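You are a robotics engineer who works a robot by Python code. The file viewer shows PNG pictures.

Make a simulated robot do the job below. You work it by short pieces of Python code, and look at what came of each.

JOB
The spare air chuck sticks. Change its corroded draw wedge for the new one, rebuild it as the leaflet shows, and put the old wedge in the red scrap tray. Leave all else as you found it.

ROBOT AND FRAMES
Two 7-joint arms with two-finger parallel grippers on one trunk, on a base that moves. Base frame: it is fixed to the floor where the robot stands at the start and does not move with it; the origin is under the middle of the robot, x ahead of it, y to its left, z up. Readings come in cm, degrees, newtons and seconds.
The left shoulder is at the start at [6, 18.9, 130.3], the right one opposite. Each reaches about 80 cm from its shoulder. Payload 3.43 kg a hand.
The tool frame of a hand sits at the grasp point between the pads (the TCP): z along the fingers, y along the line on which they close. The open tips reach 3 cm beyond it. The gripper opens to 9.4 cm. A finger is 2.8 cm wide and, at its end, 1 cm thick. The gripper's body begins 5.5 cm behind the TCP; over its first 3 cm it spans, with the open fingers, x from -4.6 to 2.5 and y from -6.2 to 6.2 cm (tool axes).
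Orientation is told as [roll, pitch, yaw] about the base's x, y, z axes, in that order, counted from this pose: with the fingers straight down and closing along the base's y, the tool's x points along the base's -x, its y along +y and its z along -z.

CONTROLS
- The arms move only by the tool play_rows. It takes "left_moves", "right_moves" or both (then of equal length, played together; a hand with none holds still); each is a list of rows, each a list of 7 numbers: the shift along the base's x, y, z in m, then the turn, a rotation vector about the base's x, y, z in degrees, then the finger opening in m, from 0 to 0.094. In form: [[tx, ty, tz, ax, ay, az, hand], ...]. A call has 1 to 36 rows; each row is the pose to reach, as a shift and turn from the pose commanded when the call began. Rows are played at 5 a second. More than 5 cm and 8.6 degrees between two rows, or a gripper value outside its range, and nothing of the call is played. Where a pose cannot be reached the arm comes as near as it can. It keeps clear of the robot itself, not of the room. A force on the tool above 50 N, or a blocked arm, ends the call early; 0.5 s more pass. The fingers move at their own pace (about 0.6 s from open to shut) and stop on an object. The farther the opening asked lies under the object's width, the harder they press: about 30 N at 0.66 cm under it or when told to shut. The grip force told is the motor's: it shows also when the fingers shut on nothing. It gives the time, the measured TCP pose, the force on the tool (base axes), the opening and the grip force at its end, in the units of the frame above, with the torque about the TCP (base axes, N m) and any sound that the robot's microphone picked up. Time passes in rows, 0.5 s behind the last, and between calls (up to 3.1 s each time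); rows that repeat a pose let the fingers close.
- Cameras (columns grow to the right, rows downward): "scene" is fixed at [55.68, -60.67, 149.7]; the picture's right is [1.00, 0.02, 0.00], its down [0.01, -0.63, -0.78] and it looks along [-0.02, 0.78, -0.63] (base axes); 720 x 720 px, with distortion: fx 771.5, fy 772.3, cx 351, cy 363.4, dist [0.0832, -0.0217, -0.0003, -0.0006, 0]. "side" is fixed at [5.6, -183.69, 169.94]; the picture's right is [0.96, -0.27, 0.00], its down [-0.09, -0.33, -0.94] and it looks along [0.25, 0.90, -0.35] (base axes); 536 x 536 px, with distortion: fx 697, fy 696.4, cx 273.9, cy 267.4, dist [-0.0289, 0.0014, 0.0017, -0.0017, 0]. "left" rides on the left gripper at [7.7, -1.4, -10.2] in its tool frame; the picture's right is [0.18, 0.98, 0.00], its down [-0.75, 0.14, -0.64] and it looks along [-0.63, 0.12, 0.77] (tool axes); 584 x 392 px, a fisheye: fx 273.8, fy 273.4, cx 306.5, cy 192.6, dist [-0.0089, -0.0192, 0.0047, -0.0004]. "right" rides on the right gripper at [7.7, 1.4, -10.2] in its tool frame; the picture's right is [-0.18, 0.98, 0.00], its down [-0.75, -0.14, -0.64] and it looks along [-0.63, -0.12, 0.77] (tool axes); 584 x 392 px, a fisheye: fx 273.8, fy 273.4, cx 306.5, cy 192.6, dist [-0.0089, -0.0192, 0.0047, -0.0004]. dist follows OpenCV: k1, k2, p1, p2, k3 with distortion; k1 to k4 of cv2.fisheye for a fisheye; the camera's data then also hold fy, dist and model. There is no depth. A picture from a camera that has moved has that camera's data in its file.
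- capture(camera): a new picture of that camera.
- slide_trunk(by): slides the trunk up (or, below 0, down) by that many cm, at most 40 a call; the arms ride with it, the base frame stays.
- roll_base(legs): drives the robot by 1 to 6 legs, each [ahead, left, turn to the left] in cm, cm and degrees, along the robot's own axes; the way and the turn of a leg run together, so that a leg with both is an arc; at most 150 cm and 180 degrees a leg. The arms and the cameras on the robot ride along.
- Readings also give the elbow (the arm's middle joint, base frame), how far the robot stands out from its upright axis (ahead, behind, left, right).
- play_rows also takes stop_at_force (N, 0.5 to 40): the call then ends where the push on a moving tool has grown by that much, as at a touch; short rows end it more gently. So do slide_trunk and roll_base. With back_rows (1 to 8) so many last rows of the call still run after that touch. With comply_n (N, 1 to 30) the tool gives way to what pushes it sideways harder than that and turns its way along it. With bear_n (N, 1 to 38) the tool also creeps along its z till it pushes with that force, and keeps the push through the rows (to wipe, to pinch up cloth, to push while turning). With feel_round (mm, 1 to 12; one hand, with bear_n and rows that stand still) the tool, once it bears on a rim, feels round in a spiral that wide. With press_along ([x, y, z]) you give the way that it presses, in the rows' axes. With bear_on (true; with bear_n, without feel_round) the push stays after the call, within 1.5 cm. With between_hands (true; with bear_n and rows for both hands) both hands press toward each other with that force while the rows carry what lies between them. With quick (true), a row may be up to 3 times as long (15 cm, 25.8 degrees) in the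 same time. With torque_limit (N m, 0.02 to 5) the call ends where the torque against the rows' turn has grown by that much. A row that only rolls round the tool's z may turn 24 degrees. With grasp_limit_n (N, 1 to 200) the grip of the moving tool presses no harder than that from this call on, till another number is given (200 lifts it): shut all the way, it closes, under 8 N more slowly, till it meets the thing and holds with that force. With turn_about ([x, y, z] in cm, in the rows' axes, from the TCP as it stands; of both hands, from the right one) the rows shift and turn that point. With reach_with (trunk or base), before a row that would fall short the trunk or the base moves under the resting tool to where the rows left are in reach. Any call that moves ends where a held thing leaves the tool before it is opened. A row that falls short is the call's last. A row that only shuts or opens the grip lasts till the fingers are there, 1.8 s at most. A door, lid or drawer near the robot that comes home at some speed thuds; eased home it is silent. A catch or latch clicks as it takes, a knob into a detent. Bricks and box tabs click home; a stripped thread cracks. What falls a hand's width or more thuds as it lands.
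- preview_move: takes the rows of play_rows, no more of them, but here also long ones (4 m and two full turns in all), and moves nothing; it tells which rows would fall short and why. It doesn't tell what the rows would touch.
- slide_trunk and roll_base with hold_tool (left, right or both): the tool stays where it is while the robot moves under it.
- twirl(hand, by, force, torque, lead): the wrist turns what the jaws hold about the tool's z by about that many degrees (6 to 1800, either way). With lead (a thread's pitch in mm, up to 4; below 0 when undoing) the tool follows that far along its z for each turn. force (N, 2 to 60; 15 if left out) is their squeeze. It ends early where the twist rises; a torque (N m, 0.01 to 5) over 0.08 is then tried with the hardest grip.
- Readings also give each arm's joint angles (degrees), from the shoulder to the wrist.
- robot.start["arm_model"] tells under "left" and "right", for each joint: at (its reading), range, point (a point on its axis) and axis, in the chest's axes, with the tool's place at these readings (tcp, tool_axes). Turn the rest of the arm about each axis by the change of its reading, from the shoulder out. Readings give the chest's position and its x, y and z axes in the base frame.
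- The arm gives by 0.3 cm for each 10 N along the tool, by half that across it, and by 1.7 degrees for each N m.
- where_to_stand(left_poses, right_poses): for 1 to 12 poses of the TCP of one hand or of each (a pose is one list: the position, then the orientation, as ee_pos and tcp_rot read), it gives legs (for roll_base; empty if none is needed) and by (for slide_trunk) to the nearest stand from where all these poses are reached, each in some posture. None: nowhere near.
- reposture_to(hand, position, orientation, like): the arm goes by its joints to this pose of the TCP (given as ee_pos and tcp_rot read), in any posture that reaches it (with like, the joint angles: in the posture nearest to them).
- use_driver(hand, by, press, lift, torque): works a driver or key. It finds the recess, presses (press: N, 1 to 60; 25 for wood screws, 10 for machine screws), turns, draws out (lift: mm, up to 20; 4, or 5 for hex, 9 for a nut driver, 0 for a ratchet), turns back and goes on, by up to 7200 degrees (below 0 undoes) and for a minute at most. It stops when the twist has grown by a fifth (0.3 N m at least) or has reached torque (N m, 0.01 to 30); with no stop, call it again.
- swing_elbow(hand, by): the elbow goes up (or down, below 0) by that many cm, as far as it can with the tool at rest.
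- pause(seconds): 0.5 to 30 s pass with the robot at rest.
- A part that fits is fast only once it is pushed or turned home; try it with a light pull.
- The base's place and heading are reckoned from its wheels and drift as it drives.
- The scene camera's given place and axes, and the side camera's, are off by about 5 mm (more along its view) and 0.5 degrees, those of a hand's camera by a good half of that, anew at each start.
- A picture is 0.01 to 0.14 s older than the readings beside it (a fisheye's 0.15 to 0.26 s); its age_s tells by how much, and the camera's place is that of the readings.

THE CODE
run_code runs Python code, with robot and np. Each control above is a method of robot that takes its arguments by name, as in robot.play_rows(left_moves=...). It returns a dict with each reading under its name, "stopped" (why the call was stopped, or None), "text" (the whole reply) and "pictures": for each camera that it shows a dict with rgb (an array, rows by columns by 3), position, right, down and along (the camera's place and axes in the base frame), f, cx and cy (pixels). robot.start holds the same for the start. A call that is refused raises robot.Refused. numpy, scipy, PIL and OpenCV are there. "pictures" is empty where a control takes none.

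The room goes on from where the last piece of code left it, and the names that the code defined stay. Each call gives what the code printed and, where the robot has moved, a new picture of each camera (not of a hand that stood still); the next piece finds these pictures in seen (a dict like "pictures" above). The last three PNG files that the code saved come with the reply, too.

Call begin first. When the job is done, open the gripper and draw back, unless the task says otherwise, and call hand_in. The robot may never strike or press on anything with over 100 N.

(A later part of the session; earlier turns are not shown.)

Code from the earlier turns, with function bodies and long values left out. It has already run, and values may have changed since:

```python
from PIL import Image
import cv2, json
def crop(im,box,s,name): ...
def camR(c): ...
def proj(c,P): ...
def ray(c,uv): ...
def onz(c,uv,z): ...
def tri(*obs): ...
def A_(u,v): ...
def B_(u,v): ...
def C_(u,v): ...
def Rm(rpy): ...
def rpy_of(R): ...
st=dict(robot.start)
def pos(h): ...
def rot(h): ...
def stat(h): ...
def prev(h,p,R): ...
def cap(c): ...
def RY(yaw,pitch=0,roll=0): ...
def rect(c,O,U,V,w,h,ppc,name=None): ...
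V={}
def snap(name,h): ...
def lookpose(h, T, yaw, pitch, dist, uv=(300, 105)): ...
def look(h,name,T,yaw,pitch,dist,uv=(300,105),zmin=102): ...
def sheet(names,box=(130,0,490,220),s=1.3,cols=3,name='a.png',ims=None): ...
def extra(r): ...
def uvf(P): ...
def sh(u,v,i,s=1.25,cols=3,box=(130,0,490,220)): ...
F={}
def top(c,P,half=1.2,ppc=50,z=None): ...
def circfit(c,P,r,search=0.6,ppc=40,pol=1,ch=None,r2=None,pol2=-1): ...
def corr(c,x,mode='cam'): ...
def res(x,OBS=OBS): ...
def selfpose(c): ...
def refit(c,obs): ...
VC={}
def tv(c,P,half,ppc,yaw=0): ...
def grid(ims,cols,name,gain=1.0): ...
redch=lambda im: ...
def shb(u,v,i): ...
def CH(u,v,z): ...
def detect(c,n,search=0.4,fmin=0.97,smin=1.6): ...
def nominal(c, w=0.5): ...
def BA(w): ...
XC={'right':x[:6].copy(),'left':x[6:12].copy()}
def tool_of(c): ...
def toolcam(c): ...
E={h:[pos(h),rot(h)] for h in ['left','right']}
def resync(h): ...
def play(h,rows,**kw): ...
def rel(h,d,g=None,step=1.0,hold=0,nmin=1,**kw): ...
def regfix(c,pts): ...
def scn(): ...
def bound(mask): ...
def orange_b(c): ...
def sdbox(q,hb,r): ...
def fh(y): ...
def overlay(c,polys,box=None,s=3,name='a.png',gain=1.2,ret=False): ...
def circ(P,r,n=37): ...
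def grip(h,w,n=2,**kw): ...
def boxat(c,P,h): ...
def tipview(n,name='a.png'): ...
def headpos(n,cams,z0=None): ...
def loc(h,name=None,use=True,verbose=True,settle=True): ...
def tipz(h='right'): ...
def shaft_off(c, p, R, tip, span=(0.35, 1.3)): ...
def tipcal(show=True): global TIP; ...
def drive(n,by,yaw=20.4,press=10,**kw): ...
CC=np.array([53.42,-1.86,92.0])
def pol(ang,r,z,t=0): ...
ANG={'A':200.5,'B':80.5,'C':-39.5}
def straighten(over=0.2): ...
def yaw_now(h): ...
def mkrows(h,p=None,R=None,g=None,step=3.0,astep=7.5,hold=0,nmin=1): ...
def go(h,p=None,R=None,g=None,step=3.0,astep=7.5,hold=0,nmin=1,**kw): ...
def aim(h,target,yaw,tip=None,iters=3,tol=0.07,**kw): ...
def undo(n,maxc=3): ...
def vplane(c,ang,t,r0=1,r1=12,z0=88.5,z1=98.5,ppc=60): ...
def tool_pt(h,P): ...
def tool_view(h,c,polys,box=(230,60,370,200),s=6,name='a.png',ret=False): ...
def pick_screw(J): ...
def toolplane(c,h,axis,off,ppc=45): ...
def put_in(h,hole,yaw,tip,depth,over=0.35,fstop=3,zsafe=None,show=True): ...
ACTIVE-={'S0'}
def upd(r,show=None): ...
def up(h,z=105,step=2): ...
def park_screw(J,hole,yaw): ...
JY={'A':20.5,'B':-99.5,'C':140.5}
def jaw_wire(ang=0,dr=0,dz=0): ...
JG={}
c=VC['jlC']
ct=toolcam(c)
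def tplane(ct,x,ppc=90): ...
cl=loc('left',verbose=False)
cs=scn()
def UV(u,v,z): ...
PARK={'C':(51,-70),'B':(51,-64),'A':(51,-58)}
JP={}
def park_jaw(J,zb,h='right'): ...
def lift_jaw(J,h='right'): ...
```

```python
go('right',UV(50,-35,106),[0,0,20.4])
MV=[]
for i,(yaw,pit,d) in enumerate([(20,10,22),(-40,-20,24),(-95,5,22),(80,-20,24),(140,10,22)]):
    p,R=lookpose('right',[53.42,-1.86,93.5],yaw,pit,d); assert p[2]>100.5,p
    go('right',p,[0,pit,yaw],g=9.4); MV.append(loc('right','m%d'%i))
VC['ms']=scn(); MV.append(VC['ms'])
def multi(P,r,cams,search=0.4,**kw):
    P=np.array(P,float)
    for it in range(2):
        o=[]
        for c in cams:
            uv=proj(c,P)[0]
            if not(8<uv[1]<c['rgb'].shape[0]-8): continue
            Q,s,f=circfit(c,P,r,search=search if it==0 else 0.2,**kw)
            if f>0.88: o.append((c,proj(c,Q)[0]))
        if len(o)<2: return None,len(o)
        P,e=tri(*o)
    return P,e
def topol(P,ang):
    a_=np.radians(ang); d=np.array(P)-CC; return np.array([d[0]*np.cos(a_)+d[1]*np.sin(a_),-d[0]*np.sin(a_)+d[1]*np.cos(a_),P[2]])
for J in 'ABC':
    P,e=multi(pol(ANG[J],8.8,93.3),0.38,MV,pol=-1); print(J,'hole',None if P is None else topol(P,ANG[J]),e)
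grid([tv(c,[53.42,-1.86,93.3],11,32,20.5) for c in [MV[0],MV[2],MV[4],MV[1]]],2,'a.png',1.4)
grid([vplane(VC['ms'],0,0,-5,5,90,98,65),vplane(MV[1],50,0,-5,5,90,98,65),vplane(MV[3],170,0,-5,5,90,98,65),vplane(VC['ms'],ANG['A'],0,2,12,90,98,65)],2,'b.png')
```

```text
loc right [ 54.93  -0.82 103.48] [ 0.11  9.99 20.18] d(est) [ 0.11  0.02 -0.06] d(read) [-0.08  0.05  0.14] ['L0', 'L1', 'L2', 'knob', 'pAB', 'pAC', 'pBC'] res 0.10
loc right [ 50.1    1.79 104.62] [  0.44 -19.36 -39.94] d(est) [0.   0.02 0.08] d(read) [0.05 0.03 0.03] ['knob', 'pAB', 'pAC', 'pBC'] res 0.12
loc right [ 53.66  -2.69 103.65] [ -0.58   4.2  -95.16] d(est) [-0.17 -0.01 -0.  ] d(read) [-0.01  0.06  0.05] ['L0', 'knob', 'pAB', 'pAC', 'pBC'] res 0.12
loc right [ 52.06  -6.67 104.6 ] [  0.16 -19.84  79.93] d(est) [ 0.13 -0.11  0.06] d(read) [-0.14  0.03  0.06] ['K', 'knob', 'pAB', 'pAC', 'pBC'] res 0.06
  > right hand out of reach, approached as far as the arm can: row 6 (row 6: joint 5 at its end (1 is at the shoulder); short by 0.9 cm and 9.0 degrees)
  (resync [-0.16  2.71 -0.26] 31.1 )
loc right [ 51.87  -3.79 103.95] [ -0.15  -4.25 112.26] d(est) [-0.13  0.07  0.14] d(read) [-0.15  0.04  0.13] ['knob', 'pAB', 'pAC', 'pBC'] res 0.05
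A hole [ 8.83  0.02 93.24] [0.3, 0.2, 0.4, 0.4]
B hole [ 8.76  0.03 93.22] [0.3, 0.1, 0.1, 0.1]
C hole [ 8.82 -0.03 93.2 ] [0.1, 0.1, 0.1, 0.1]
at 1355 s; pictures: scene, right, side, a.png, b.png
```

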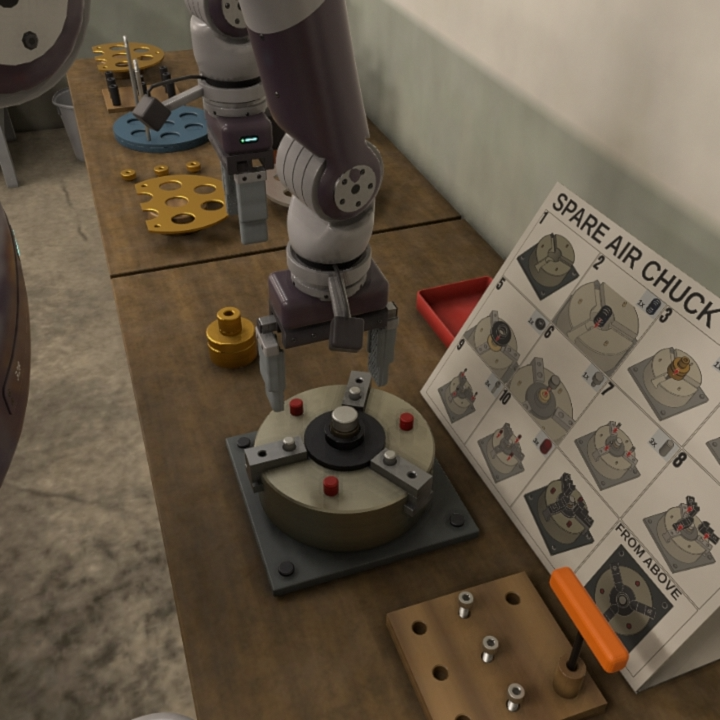

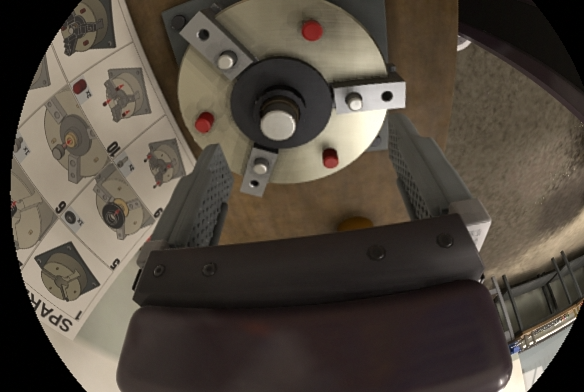

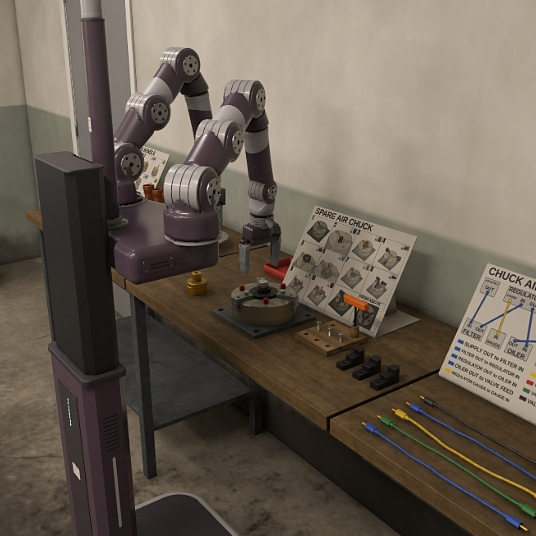

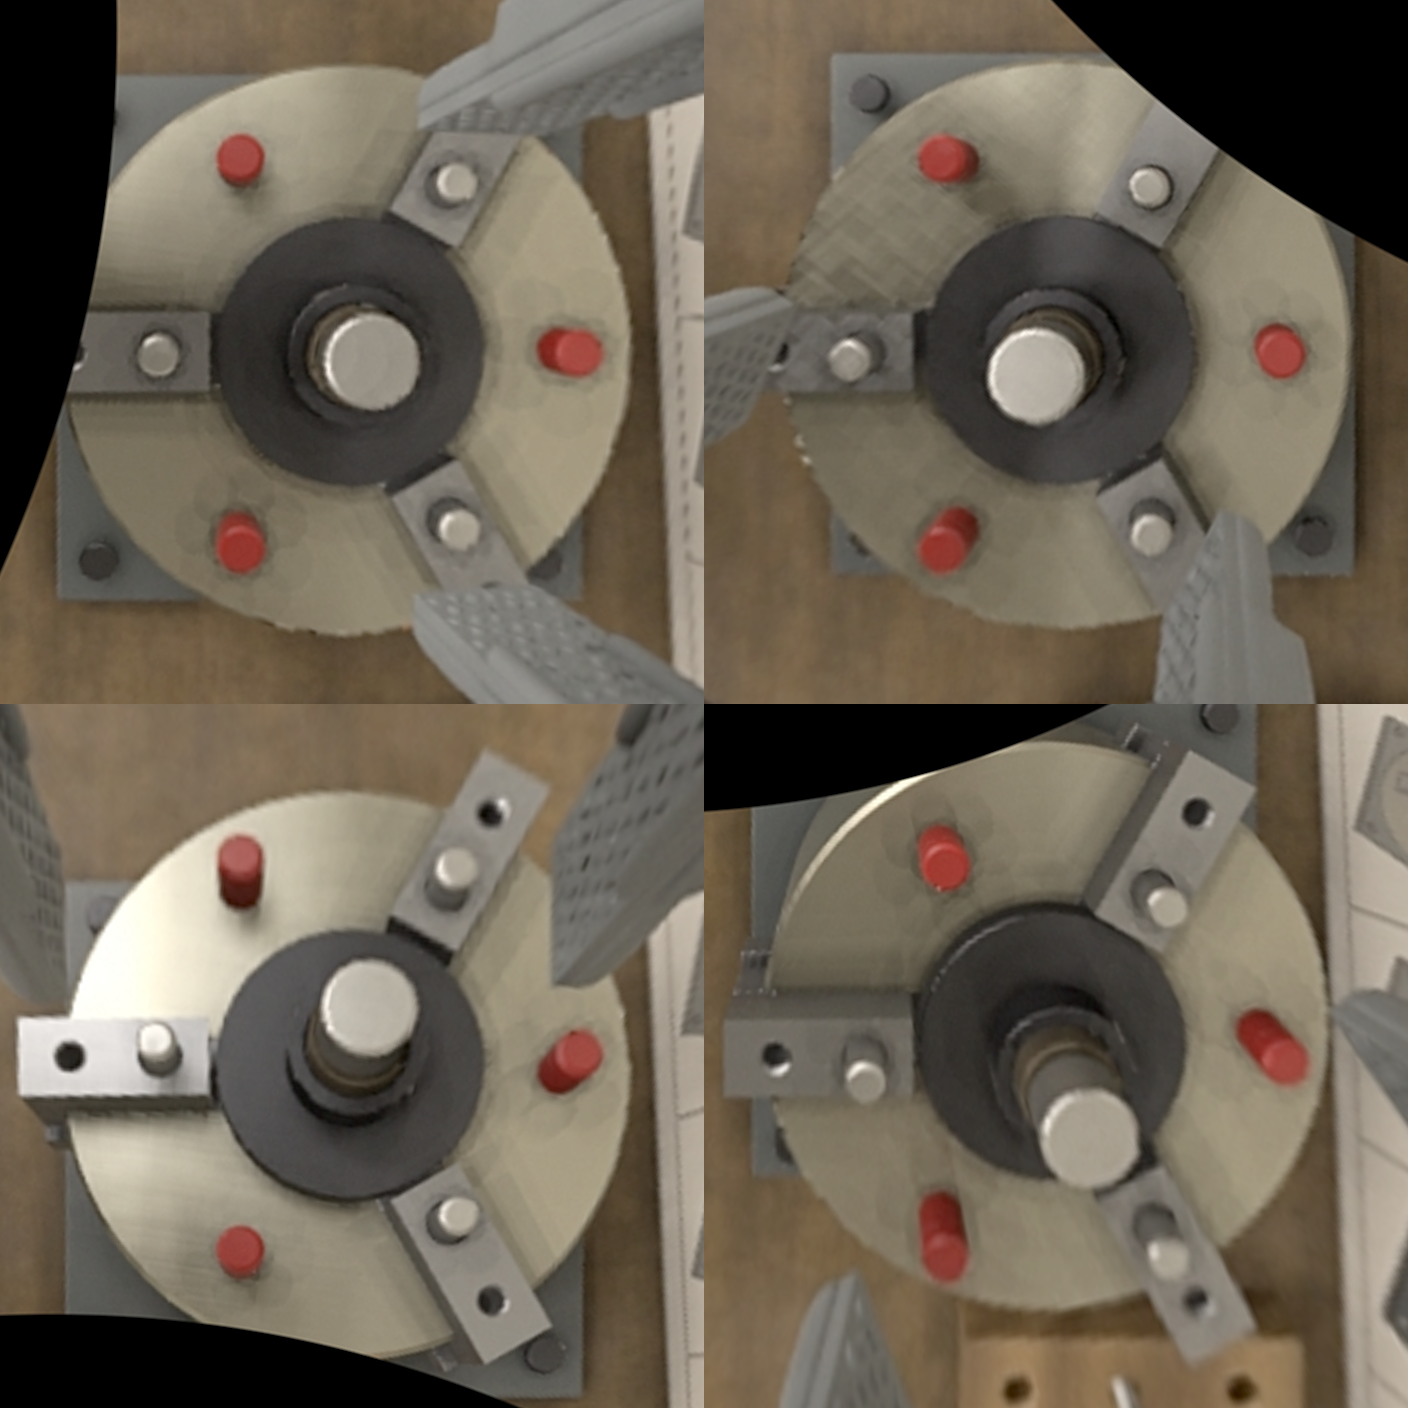

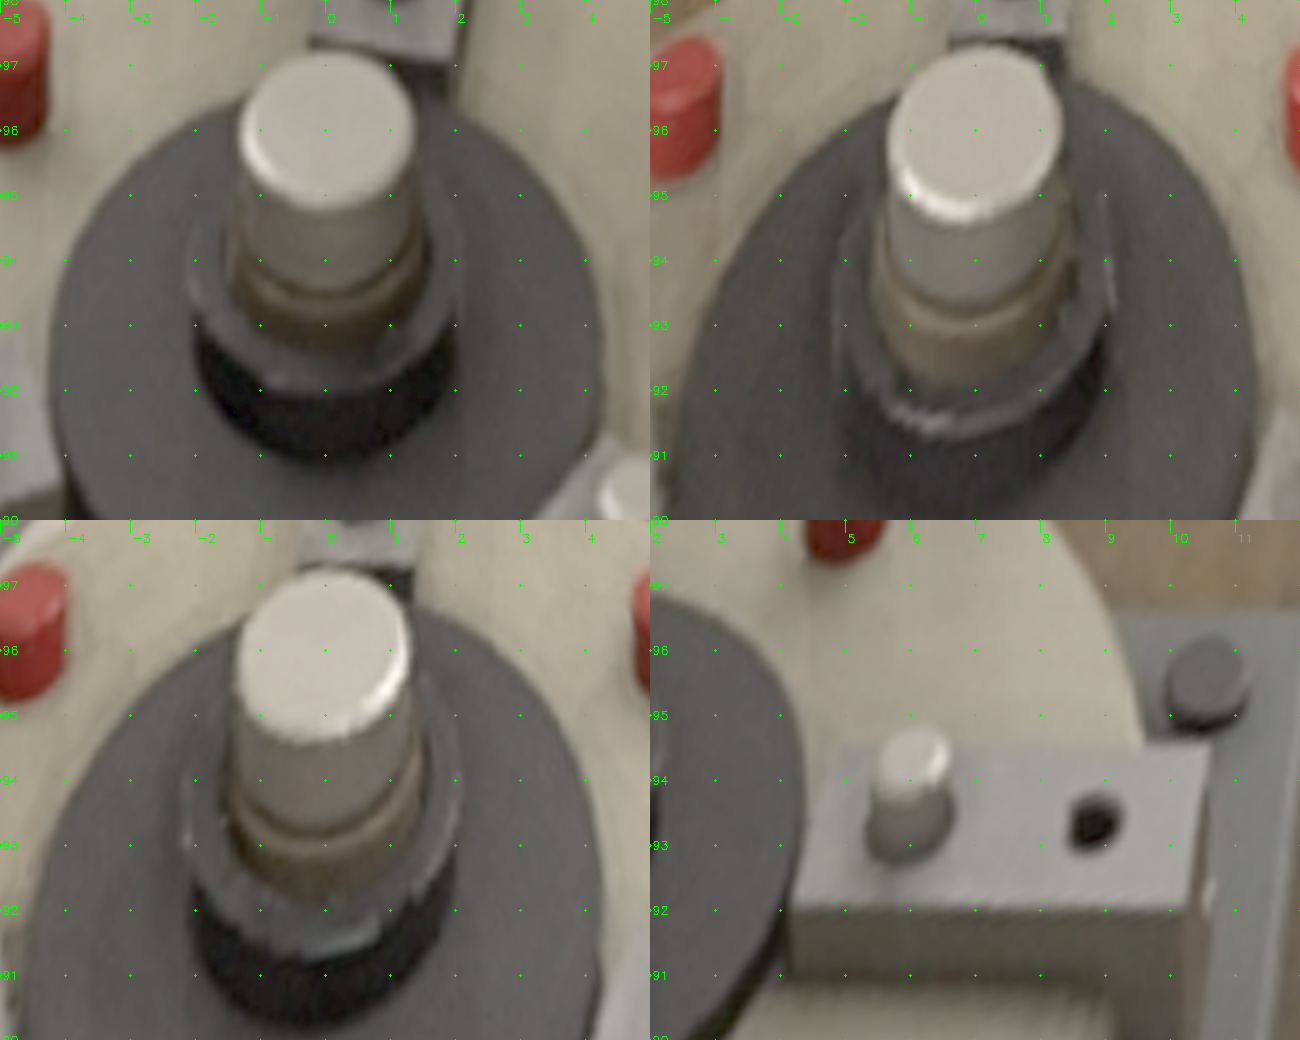

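```python
print(st['right_joint angles'])
up('right',108)
def repost(h,p,yaw):
    y=(yaw+180)%360-180
    sh_=np.array(st['chest position'])[:2]+np.array(st['chest axes'][0])[:2]*5.8+np.array(st['chest axes'][1])[:2]*(18.9 if h=='left' else -18.9)
    d=np.array(p)[:2]-sh_; b=np.degrees(np.arctan2(d[1],d[0]))-21
    j1=b if h=='left' else -b
    j7=(yaw-21-j1) if h=='left' else (21-yaw-j1)
    r=upd(robot.reposture_to(hand=h,position=list(map(float,p)),orientation=[0,0,float(y)],like=[j1,25,30,100,0,25,j7])); resync(h); print(h,st[h+'_joint angles'])
repost('right',[55,-8,110],60)
for v in ['w0','w1','w2']: VC[v]=corr(nominal(V[v]),XC['left'])
WV=[VC['w0'],VC['w1'],VC['w2'],VC['ms']]
P,e=multi([37.7,22.6,90.8],0.6,WV,search=1.0,pol=-1); print('new wedge hole',P,e)
def vpl(c,P,z0,z1,half=4,ppc=70):
    d=np.array(P)-c['position']; U=np.array([d[1],-d[0],0]);U/=np.linalg.norm(U)
    O=np.array([P[0],P[1],z1])-half*U
    im=rect(c,O,U,[0,0,-1],2*half,z1-z0,ppc); im=(255*(im/255.)**(1/1.6)).astype(np.uint8)
    for i in range(2*half+1):
        cv2.putText(im,str(i-half),(int(i*ppc),12),0,0.4,(0,255,0),1)
        for z_ in range(z0,z1+1): cv2.circle(im,(int(i*ppc),int((z1-z_)*ppc)),1,(0,255,0),-1)
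    for z_ in range(z0,z1+1): cv2.putText(im,str(z_),(2,int((z1-z_)*ppc)+4),0,0.4,(0,255,0),1)
    return im
if P is not None:
    WN=P; grid([vpl(VC['ms'],P,82,93),vpl(VC['w1'],P,82,93)],2,'a.png')
KY=110.4
go('right',[CC[0],CC[1],104],[0,0,KY],g=4.2)
T=np.array([CC[0],CC[1],97.8]); aim('right',T+[0,0,1.8],KY,step=2); go('right',T,step=0.6,stop_at_force=4); aim('right',T,KY,iters=2)
grip('right',0,3); stat('right'); c=loc('right','knobg')
r=rel('right',[0,0,1.0],step=0.1,stop_at_force=8); stat('right')
cs=scn(); overlay(cs,[],boxat(cs,T-[0,0,3],50),7,'b.png',1.5)
```

```text
[-30.1, 57.2, -9.7, 117.6, -163.9, -13.1, 103.4]
  > right hand out of reach, approached as far as the arm can: row 1 (row 1: joint 5 at its end (1 is at the shoulder); short by 0.3 cm and 0.0 degrees)
  (resync [-0.02  0.    3.02] 0.1 )
right [-24.4, 29.8, 21.0, 103.3, 0.1, 25.8, -14.8]
new wedge hole [37.71 21.64 91.74] [2.0, 0.2, 1.7, 0.5]
  aim err [-0.07 -0.04 -0.15] tilt [  0.01   0.42 110.4 ] n 3 it 2
  aim err [-0.06 -0.02 -0.08] tilt [  0.04  -0.04 110.43] n 3 it 0
right p [53.43 -1.92 97.79] r [0.1, -0.2, 110.4] F [0.1, 1.0, -0.3] M [-0.01, 0.01, -0.01] w 2.48 gf 29.6 t 1367.6
loc right [53.44 -1.85 97.86] [  0.04  -0.22 110.38] d(est) [-0.04 -0.01 -0.02] d(read) [0.02 0.07 0.07] ['pAC', 'pBC'] res 0.04
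right p [53.53 -1.9  98.76] r [0.2, -0.2, 110.4] F [-1.2, 0.2, -1.6] M [-0.03, 0.08, 0.0] w 2.48 gf 29.8 t 1370.5
at 1371 s; pictures: scene, right, side, a.png, b.png
```

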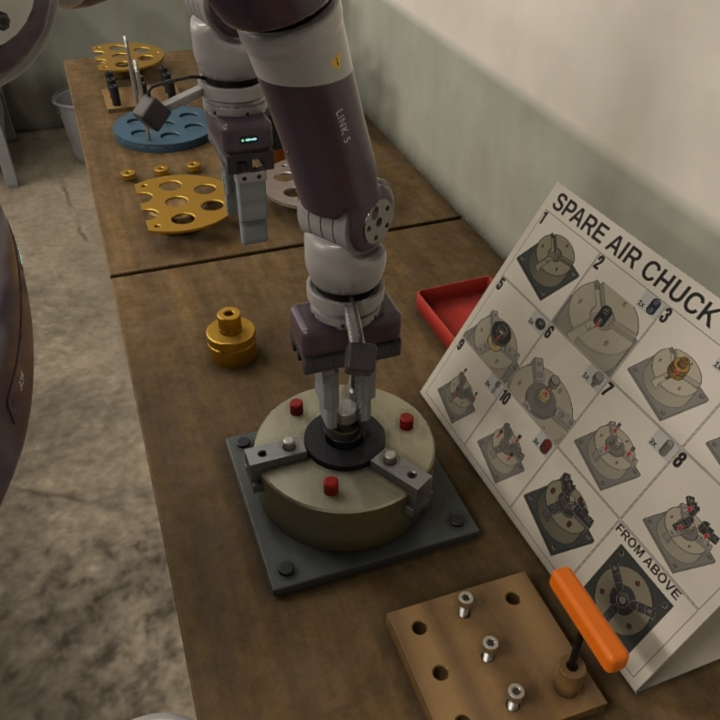

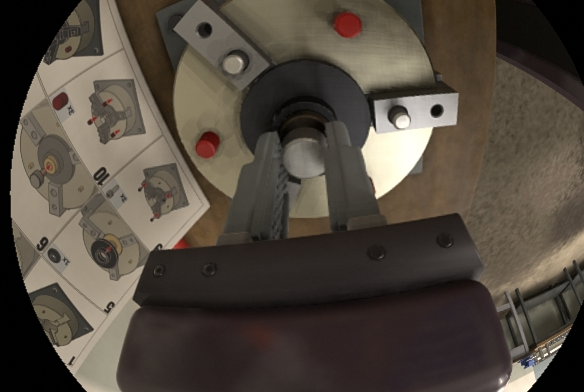

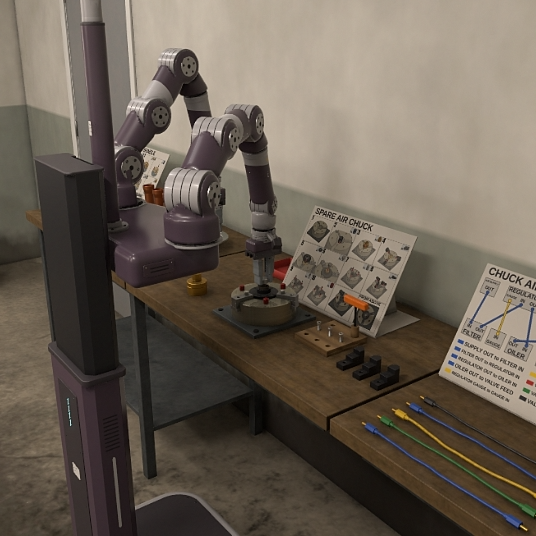

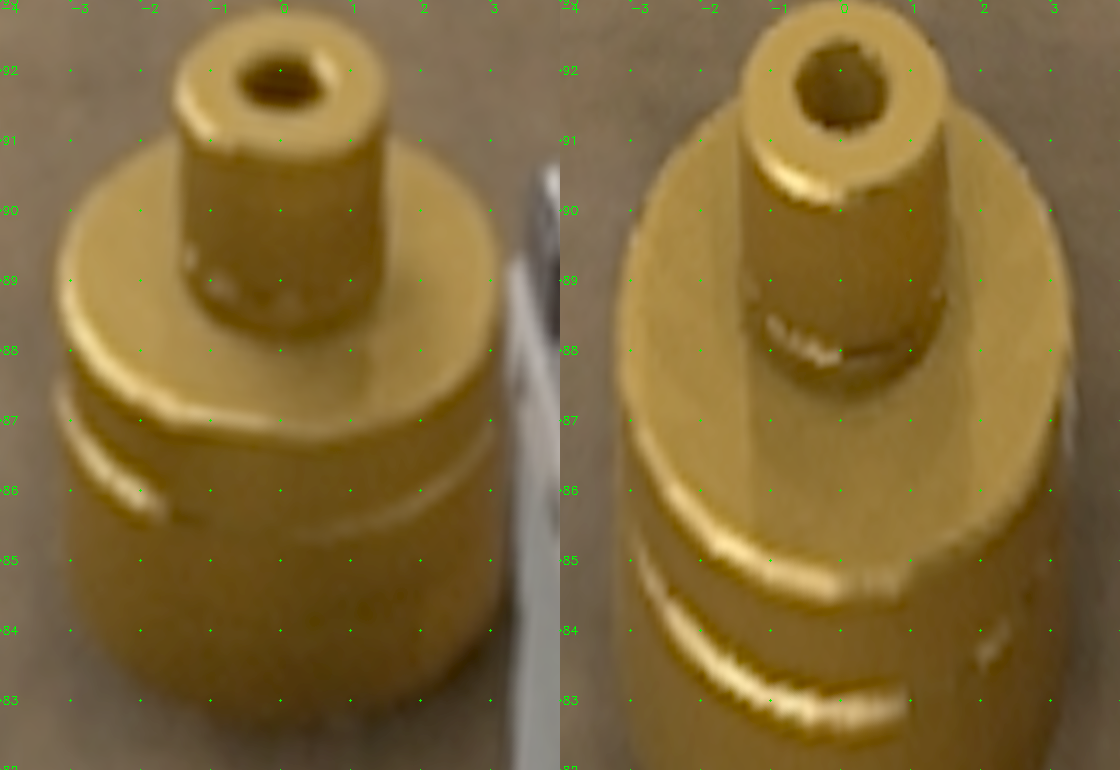

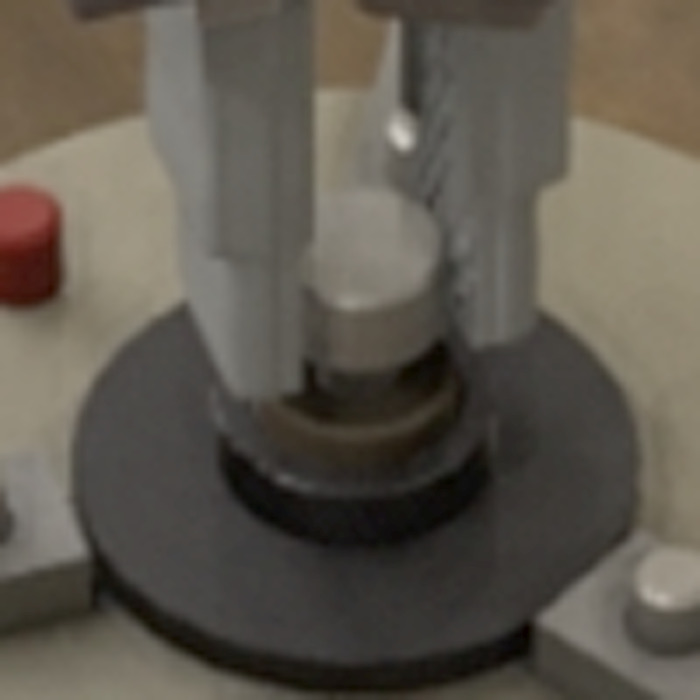

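```python
ACTIVE.discard('knob'); KN0=F['knob'].copy(); kin=(KN0-VC['knobg']['p'])@VC['knobg']['Rt']; print('knob top in tool',kin)
r=rel('right',[0,0,1.5],step=0.2,stop_at_force=8); r=rel('right',[0,0,3],step=1); c=loc('right','knobl'); stat('right')
go('right',[55.5,-11,102.5],[0,0,KY]); c=loc('right'); p,R=E['right']; cs=scn()
P=p+R@[kin[0],0,0]
a1=vpl(cs,P,95,103,3,90)
a2=tool_view('right',c,[circ([kin[0],0,kin[2]],1.3),circ([kin[0],0,kin[2]+1.4],1.3),circ([kin[0],0,kin[2]+2.6],0.6)],(245,80,365,200),6,None,True)
Image.fromarray(np.hstack([a1,a2])).save('a.png'); print(p)
```

```text
knob top in tool [0.02 0.01 1.82]
loc right [ 53.44  -1.94 103.44] [  0.07  -0.27 110.39] d(est) [ 0.   -0.09  0.08] d(read) [-0.03  0.15  0.03] ['pAC', 'pBC'] res 0.08
right p [ 53.47  -2.09 103.41] r [0.1, -0.2, 110.4] F [-0.1, 0.3, 0.2] M [-0.02, 0.01, -0.02] w 2.48 gf 29.7 t 1374.1
loc right [ 55.47 -10.97 102.45] [ -0.23   0.16 110.52] d(est) [-0.03  0.03 -0.05] d(read) [-0.13  0.07  0.06] ['K'] res 0.05
[ 55.5 -11.  102.5]
at 1376 s; pictures: scene, right, side, a.png
```

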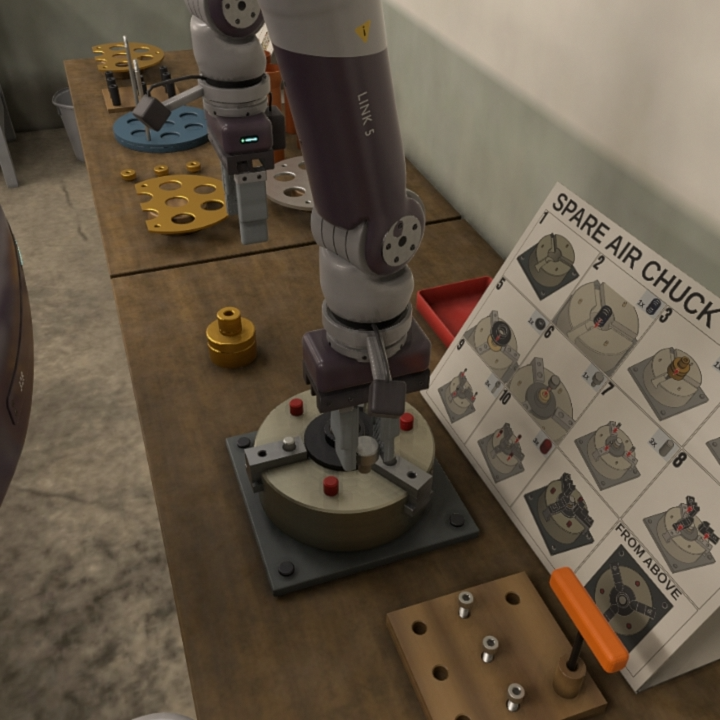

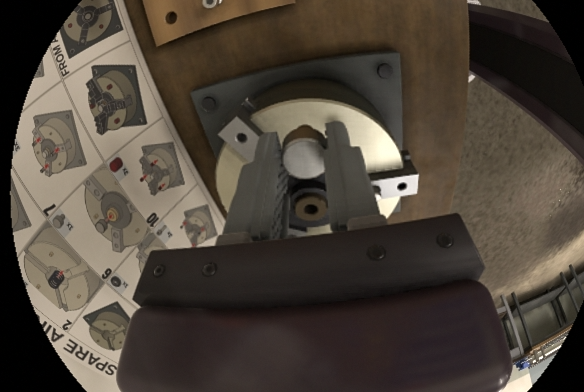

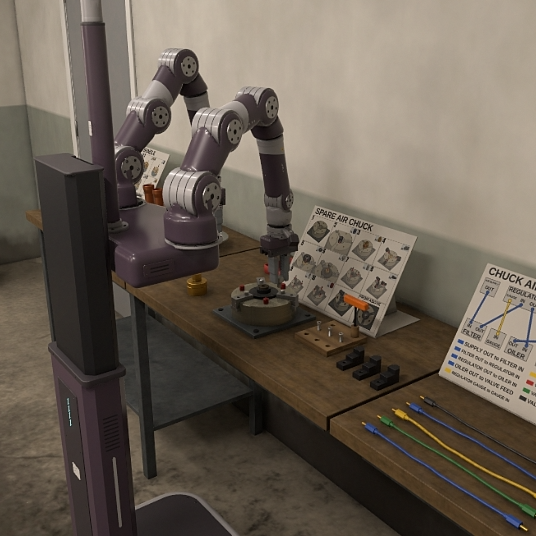

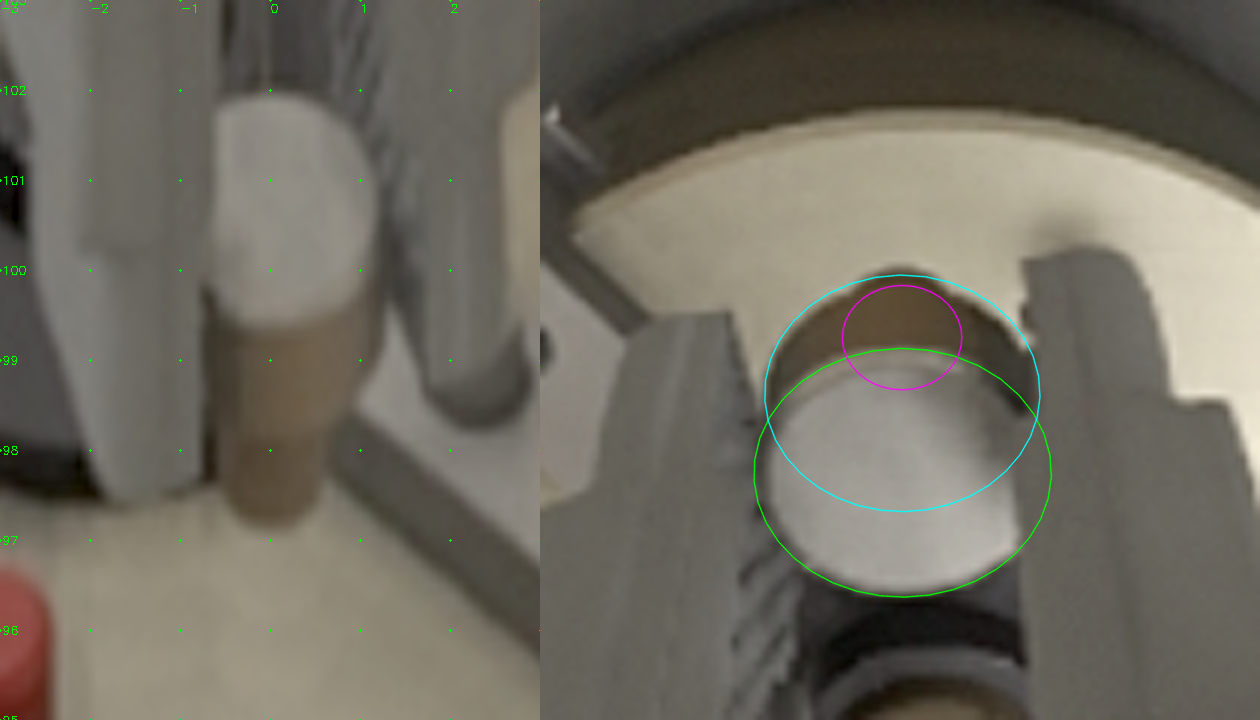

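```python
KTIP=np.array([0.02,0,4.85]); ACTIVE.discard('K')
up('right',105); d=put_in('right',F['K'],85,KTIP,1.3,zsafe=105)
if d>0.5:
    grip('right',3.8,3); c=loc('right','knobp'); up('right',104,1.5)
```

```text
aim err [0. 0. 0.] tilt [ 0.  0. 85.] n 1 it 0
  STOP: stopped in row 10 (right hand): 
  depth 0.85 [0.3, -0.2, -0.7] [0.02, -0.03, -0.07]
loc right [ 69.54 -16.64  90.68] [-0.02 -0.06 84.92] d(est) [-0.09 -0.06  0.05] d(read) [-0.07 -0.07  0.04] ['L0'] res 0.03
at 1392 s; pictures: scene, right, side, a.png
```

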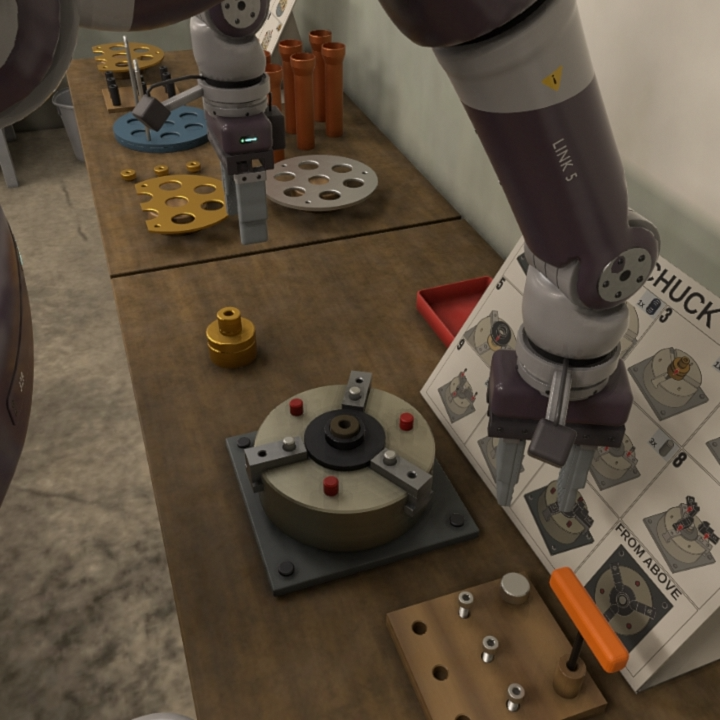

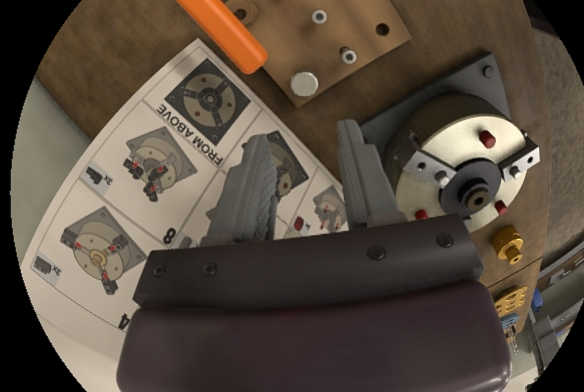

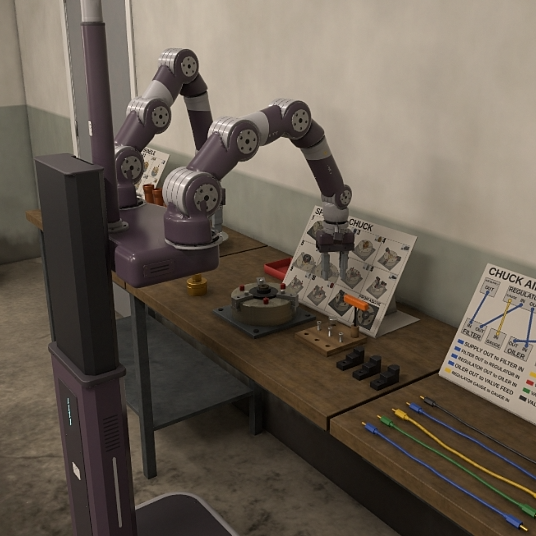

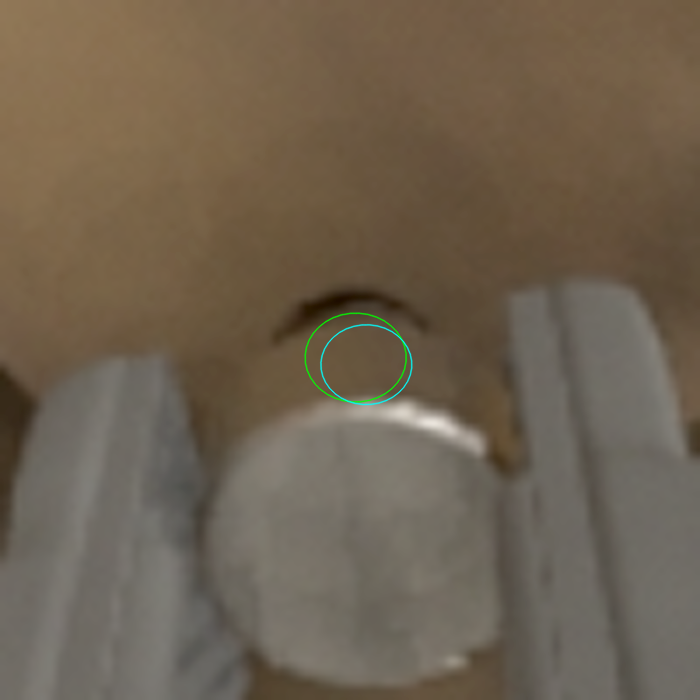

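```python
up('right',108); go('right',UV(55,-50,110),[0,0,20.4])
go('left',[CC[0],CC[1]+6,106],[0,0,20.4],g=5.4); print(st['left_joint angles'])
go('left',[CC[0],CC[1],102],[0,0,20.4]); c=loc('left','cov0')
MV2=[c,scn()]
P,e=multi([CC[0],CC[1],94.55],0.62,MV2,pol=-1); print('stem hole',P,e); STEM0=P
T=np.array([CC[0],CC[1],95.95]); aim('left',T+[0,0,1.5],20.4,step=1.5); r=go('left',T,step=0.4,stop_at_force=4); c=aim('left',T,20.4,iters=2)
overlay(c,[circ([CC[0],CC[1],93.7],2.05),circ([CC[0],CC[1],92.7],4.25),circ([CC[0],CC[1],94.55],1.5)],(190,40,420,240),5,'a.png',1.6)
grip('left',0,3); stat('left'); c=loc('left','covg')
r=rel('left',[0,0,1.2],step=0.12,stop_at_force=8); stat('left')
cs=scn(); overlay(cs,[],boxat(cs,T-[0,0,3],60),6,'b.png',1.5)
```

```text
[-15.7, 53.8, -11.7, 118.6, 0.9, 19.5, 14.5]
loc left [ 53.37  -1.74 102.04] [ 0.06  0.39 20.57] d(est) [-0.05  0.12  0.04] d(read) [-0.12 -0.02 -0.09] ['L0', 'L1', 'L2', 'pAB', 'pAC', 'pBC'] res 0.08
stem hole [53.4  -1.87 94.63] [0.1, 0.1]
  aim err [ 0.01  0.04 -0.03] tilt [ 0.01  0.11 20.65] n 5 it 1
  aim err [ 0.02  0.   -0.03] tilt [-0.11 -0.37 20.1 ] n 4 it 0
left p [53.47 -1.75 95.91] r [-0.2, -0.3, 20.2] F [0.1, -2.8, 0.9] M [-0.04, 0.04, 0.0] w 4.17 gf 29.7 t 1404.8
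loc left [53.39 -1.83 95.96] [-0.17 -0.17 20.08] d(est) [-0.01  0.03 -0.02] d(read) [-0.08 -0.08  0.05] ['L0', 'L1', 'pAB', 'pAC'] res 0.08
left p [53.39 -1.93 97.14] r [-0.2, -0.4, 20.0] F [0.8, -1.7, -4.4] M [-0.06, -0.03, -0.01] w 4.17 gf 29.8 t 1407.8
at 1408 s; pictures: scene, right, left, side, a.png, b.png
```

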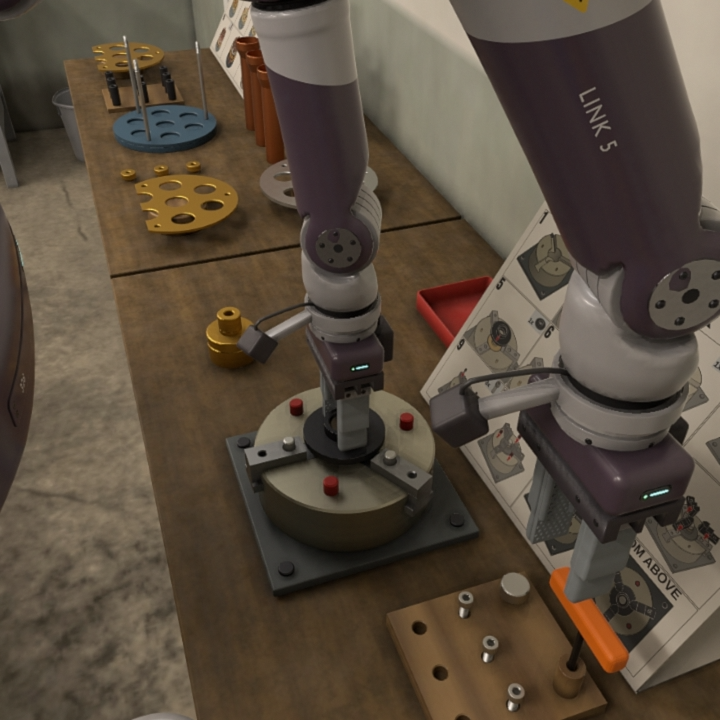

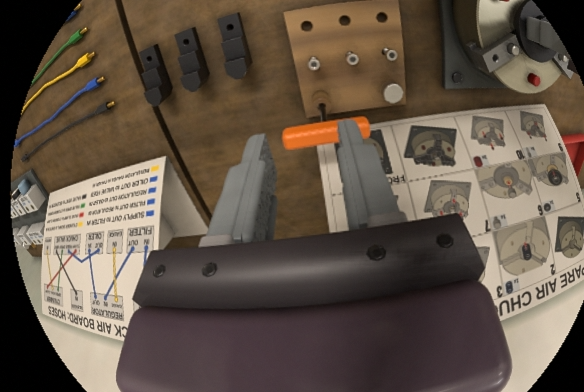

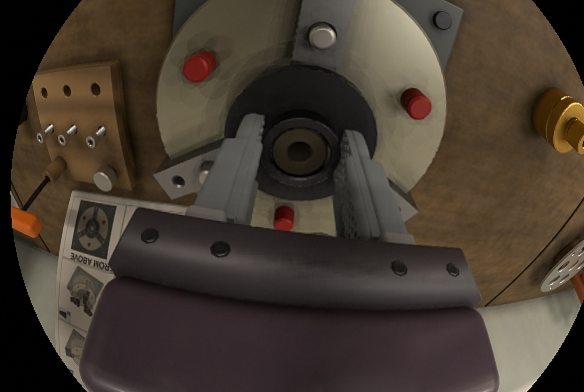

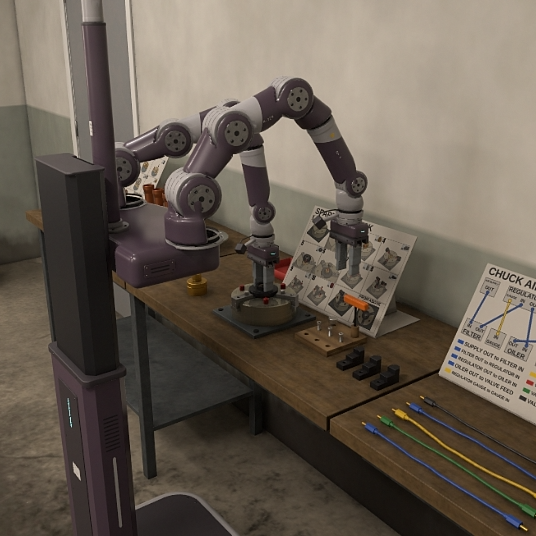

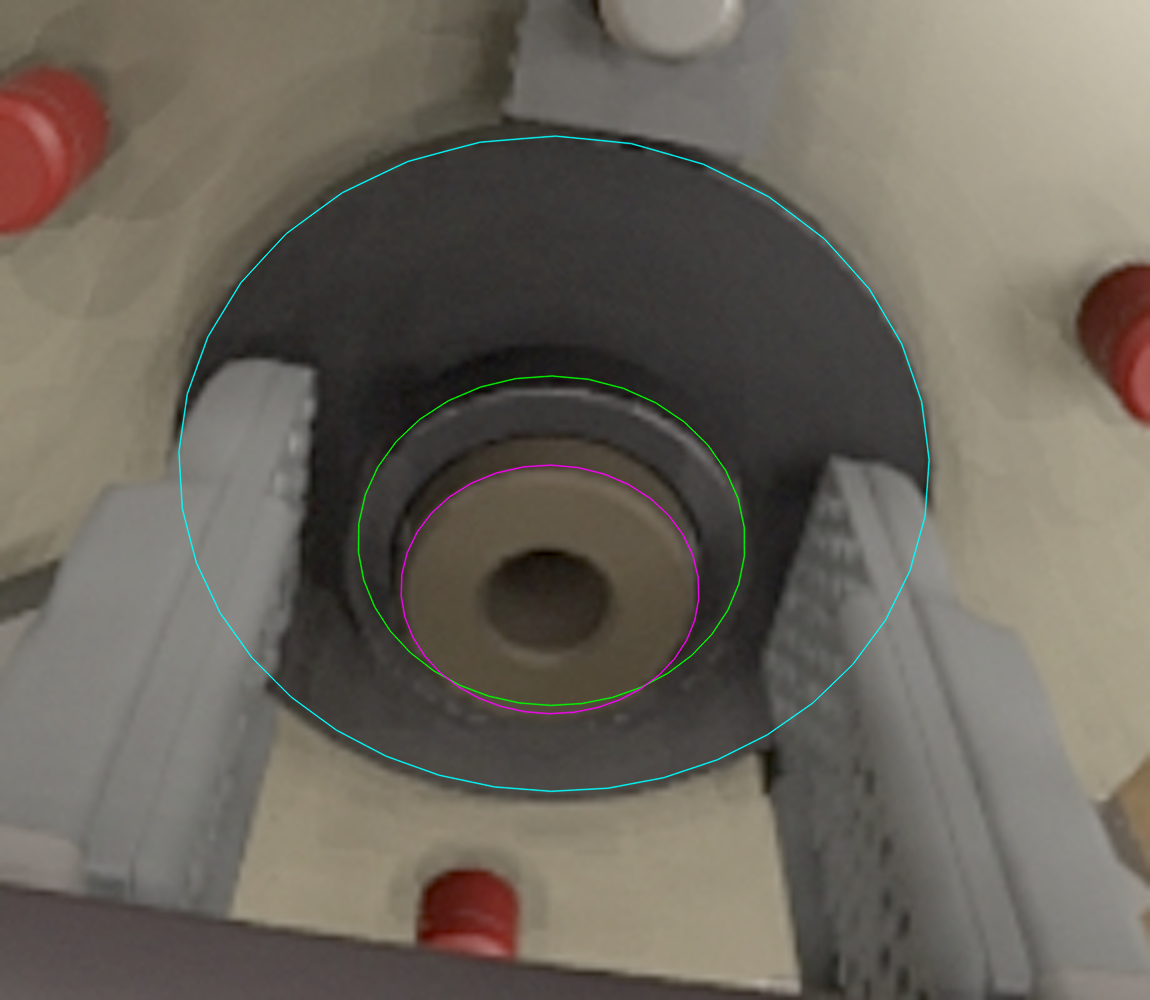

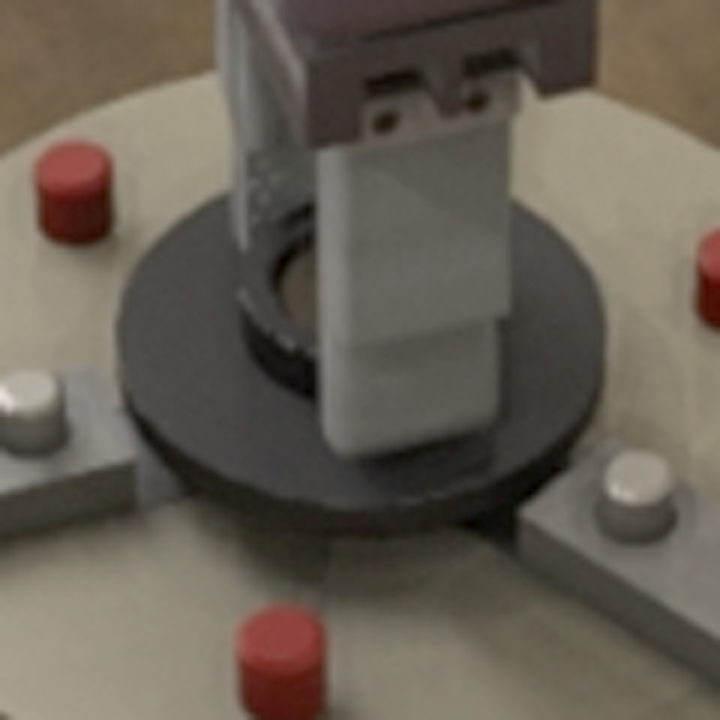

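```python
COVIN=(np.array([CC[0],CC[1],92.1])-VC['covg']['p'])@VC['covg']['Rt']; print(COVIN)
r=rel('left',[0,0,2.0],step=0.25,stop_at_force=8); r=rel('left',[0,0,3],step=1); c=loc('left','covl'); print(st['left_mean force'])
T=UV(56,1,102); go('left',T,[0,0,20.4],step=2.5)
go('left',[T[0],T[1],85+3.85+1.5],step=2,stop_at_force=5); loc('left')
r=rel('left',[0,0,-2.2],step=0.15,stop_at_force=5); c=loc('left','covp'); stat('left'); COVP=(c['p'].copy(),c['Rt'].copy())
if r['stopped']:
    grip('left',5.6,3); up('left',102,1.5); loc('left','covu')
    go('left',[CC[0],CC[1],103],[0,0,20.4],g=9.4); c=loc('left','o0'); cs=scn(); VC['os']=cs
    overlay(c,[],(200,20,420,200),6,'a.png',1.6); overlay(cs,[],boxat(cs,CC,90),5,'b.png',1.5)
```

```text
[-0.01 -0.02  3.86]
loc left [ 53.23  -1.86 102.12] [-0.12 -0.31 20.04] d(est) [-0.16 -0.03 -0.04] d(read) [ 0.   -0.03 -0.05] ['L0', 'L1', 'L2', 'pAB', 'pAC'] res 0.07
[0.05, -0.32, -3.43]
loc left [52.28 20.53 90.38] [-0.09 -0.03 20.51] d(est) [0.14 0.07 0.03] d(read) [-0.05  0.01  0.04] [] 
  STOP: stopped in row 13 (left hand): t
loc left [52.29 20.54 88.75] [-0.09 -0.02 20.5 ] d(est) [ 0.01  0.04 -0.02] d(read) [ 0.02  0.05 -0.02] [] 
left p [52.27 20.49 88.77] r [-0.1, 0.0, 20.5] F [0.4, -0.9, -3.5] M [-0.01, 0.05, 0.04] w 4.17 gf 29.8 t 1423.4
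loc left [ 52.3   20.47 102.04] [-0.13  0.01 20.54] d(est) [ 0.02 -0.03  0.04] d(read) [ 0.07  0.05 -0.08] ['pBC'] res 0.08
loc left [ 53.32  -1.86 103.16] [-0.03  0.11 20.53] d(est) [-0.1   0.    0.16] d(read) [-0.13  0.06 -0.11] ['L0', 'L1', 'L2', 'pAB', 'pAC', 'pBC'] res 0.08
at 1430 s; pictures: scene, left, side, a.png, b.png
```

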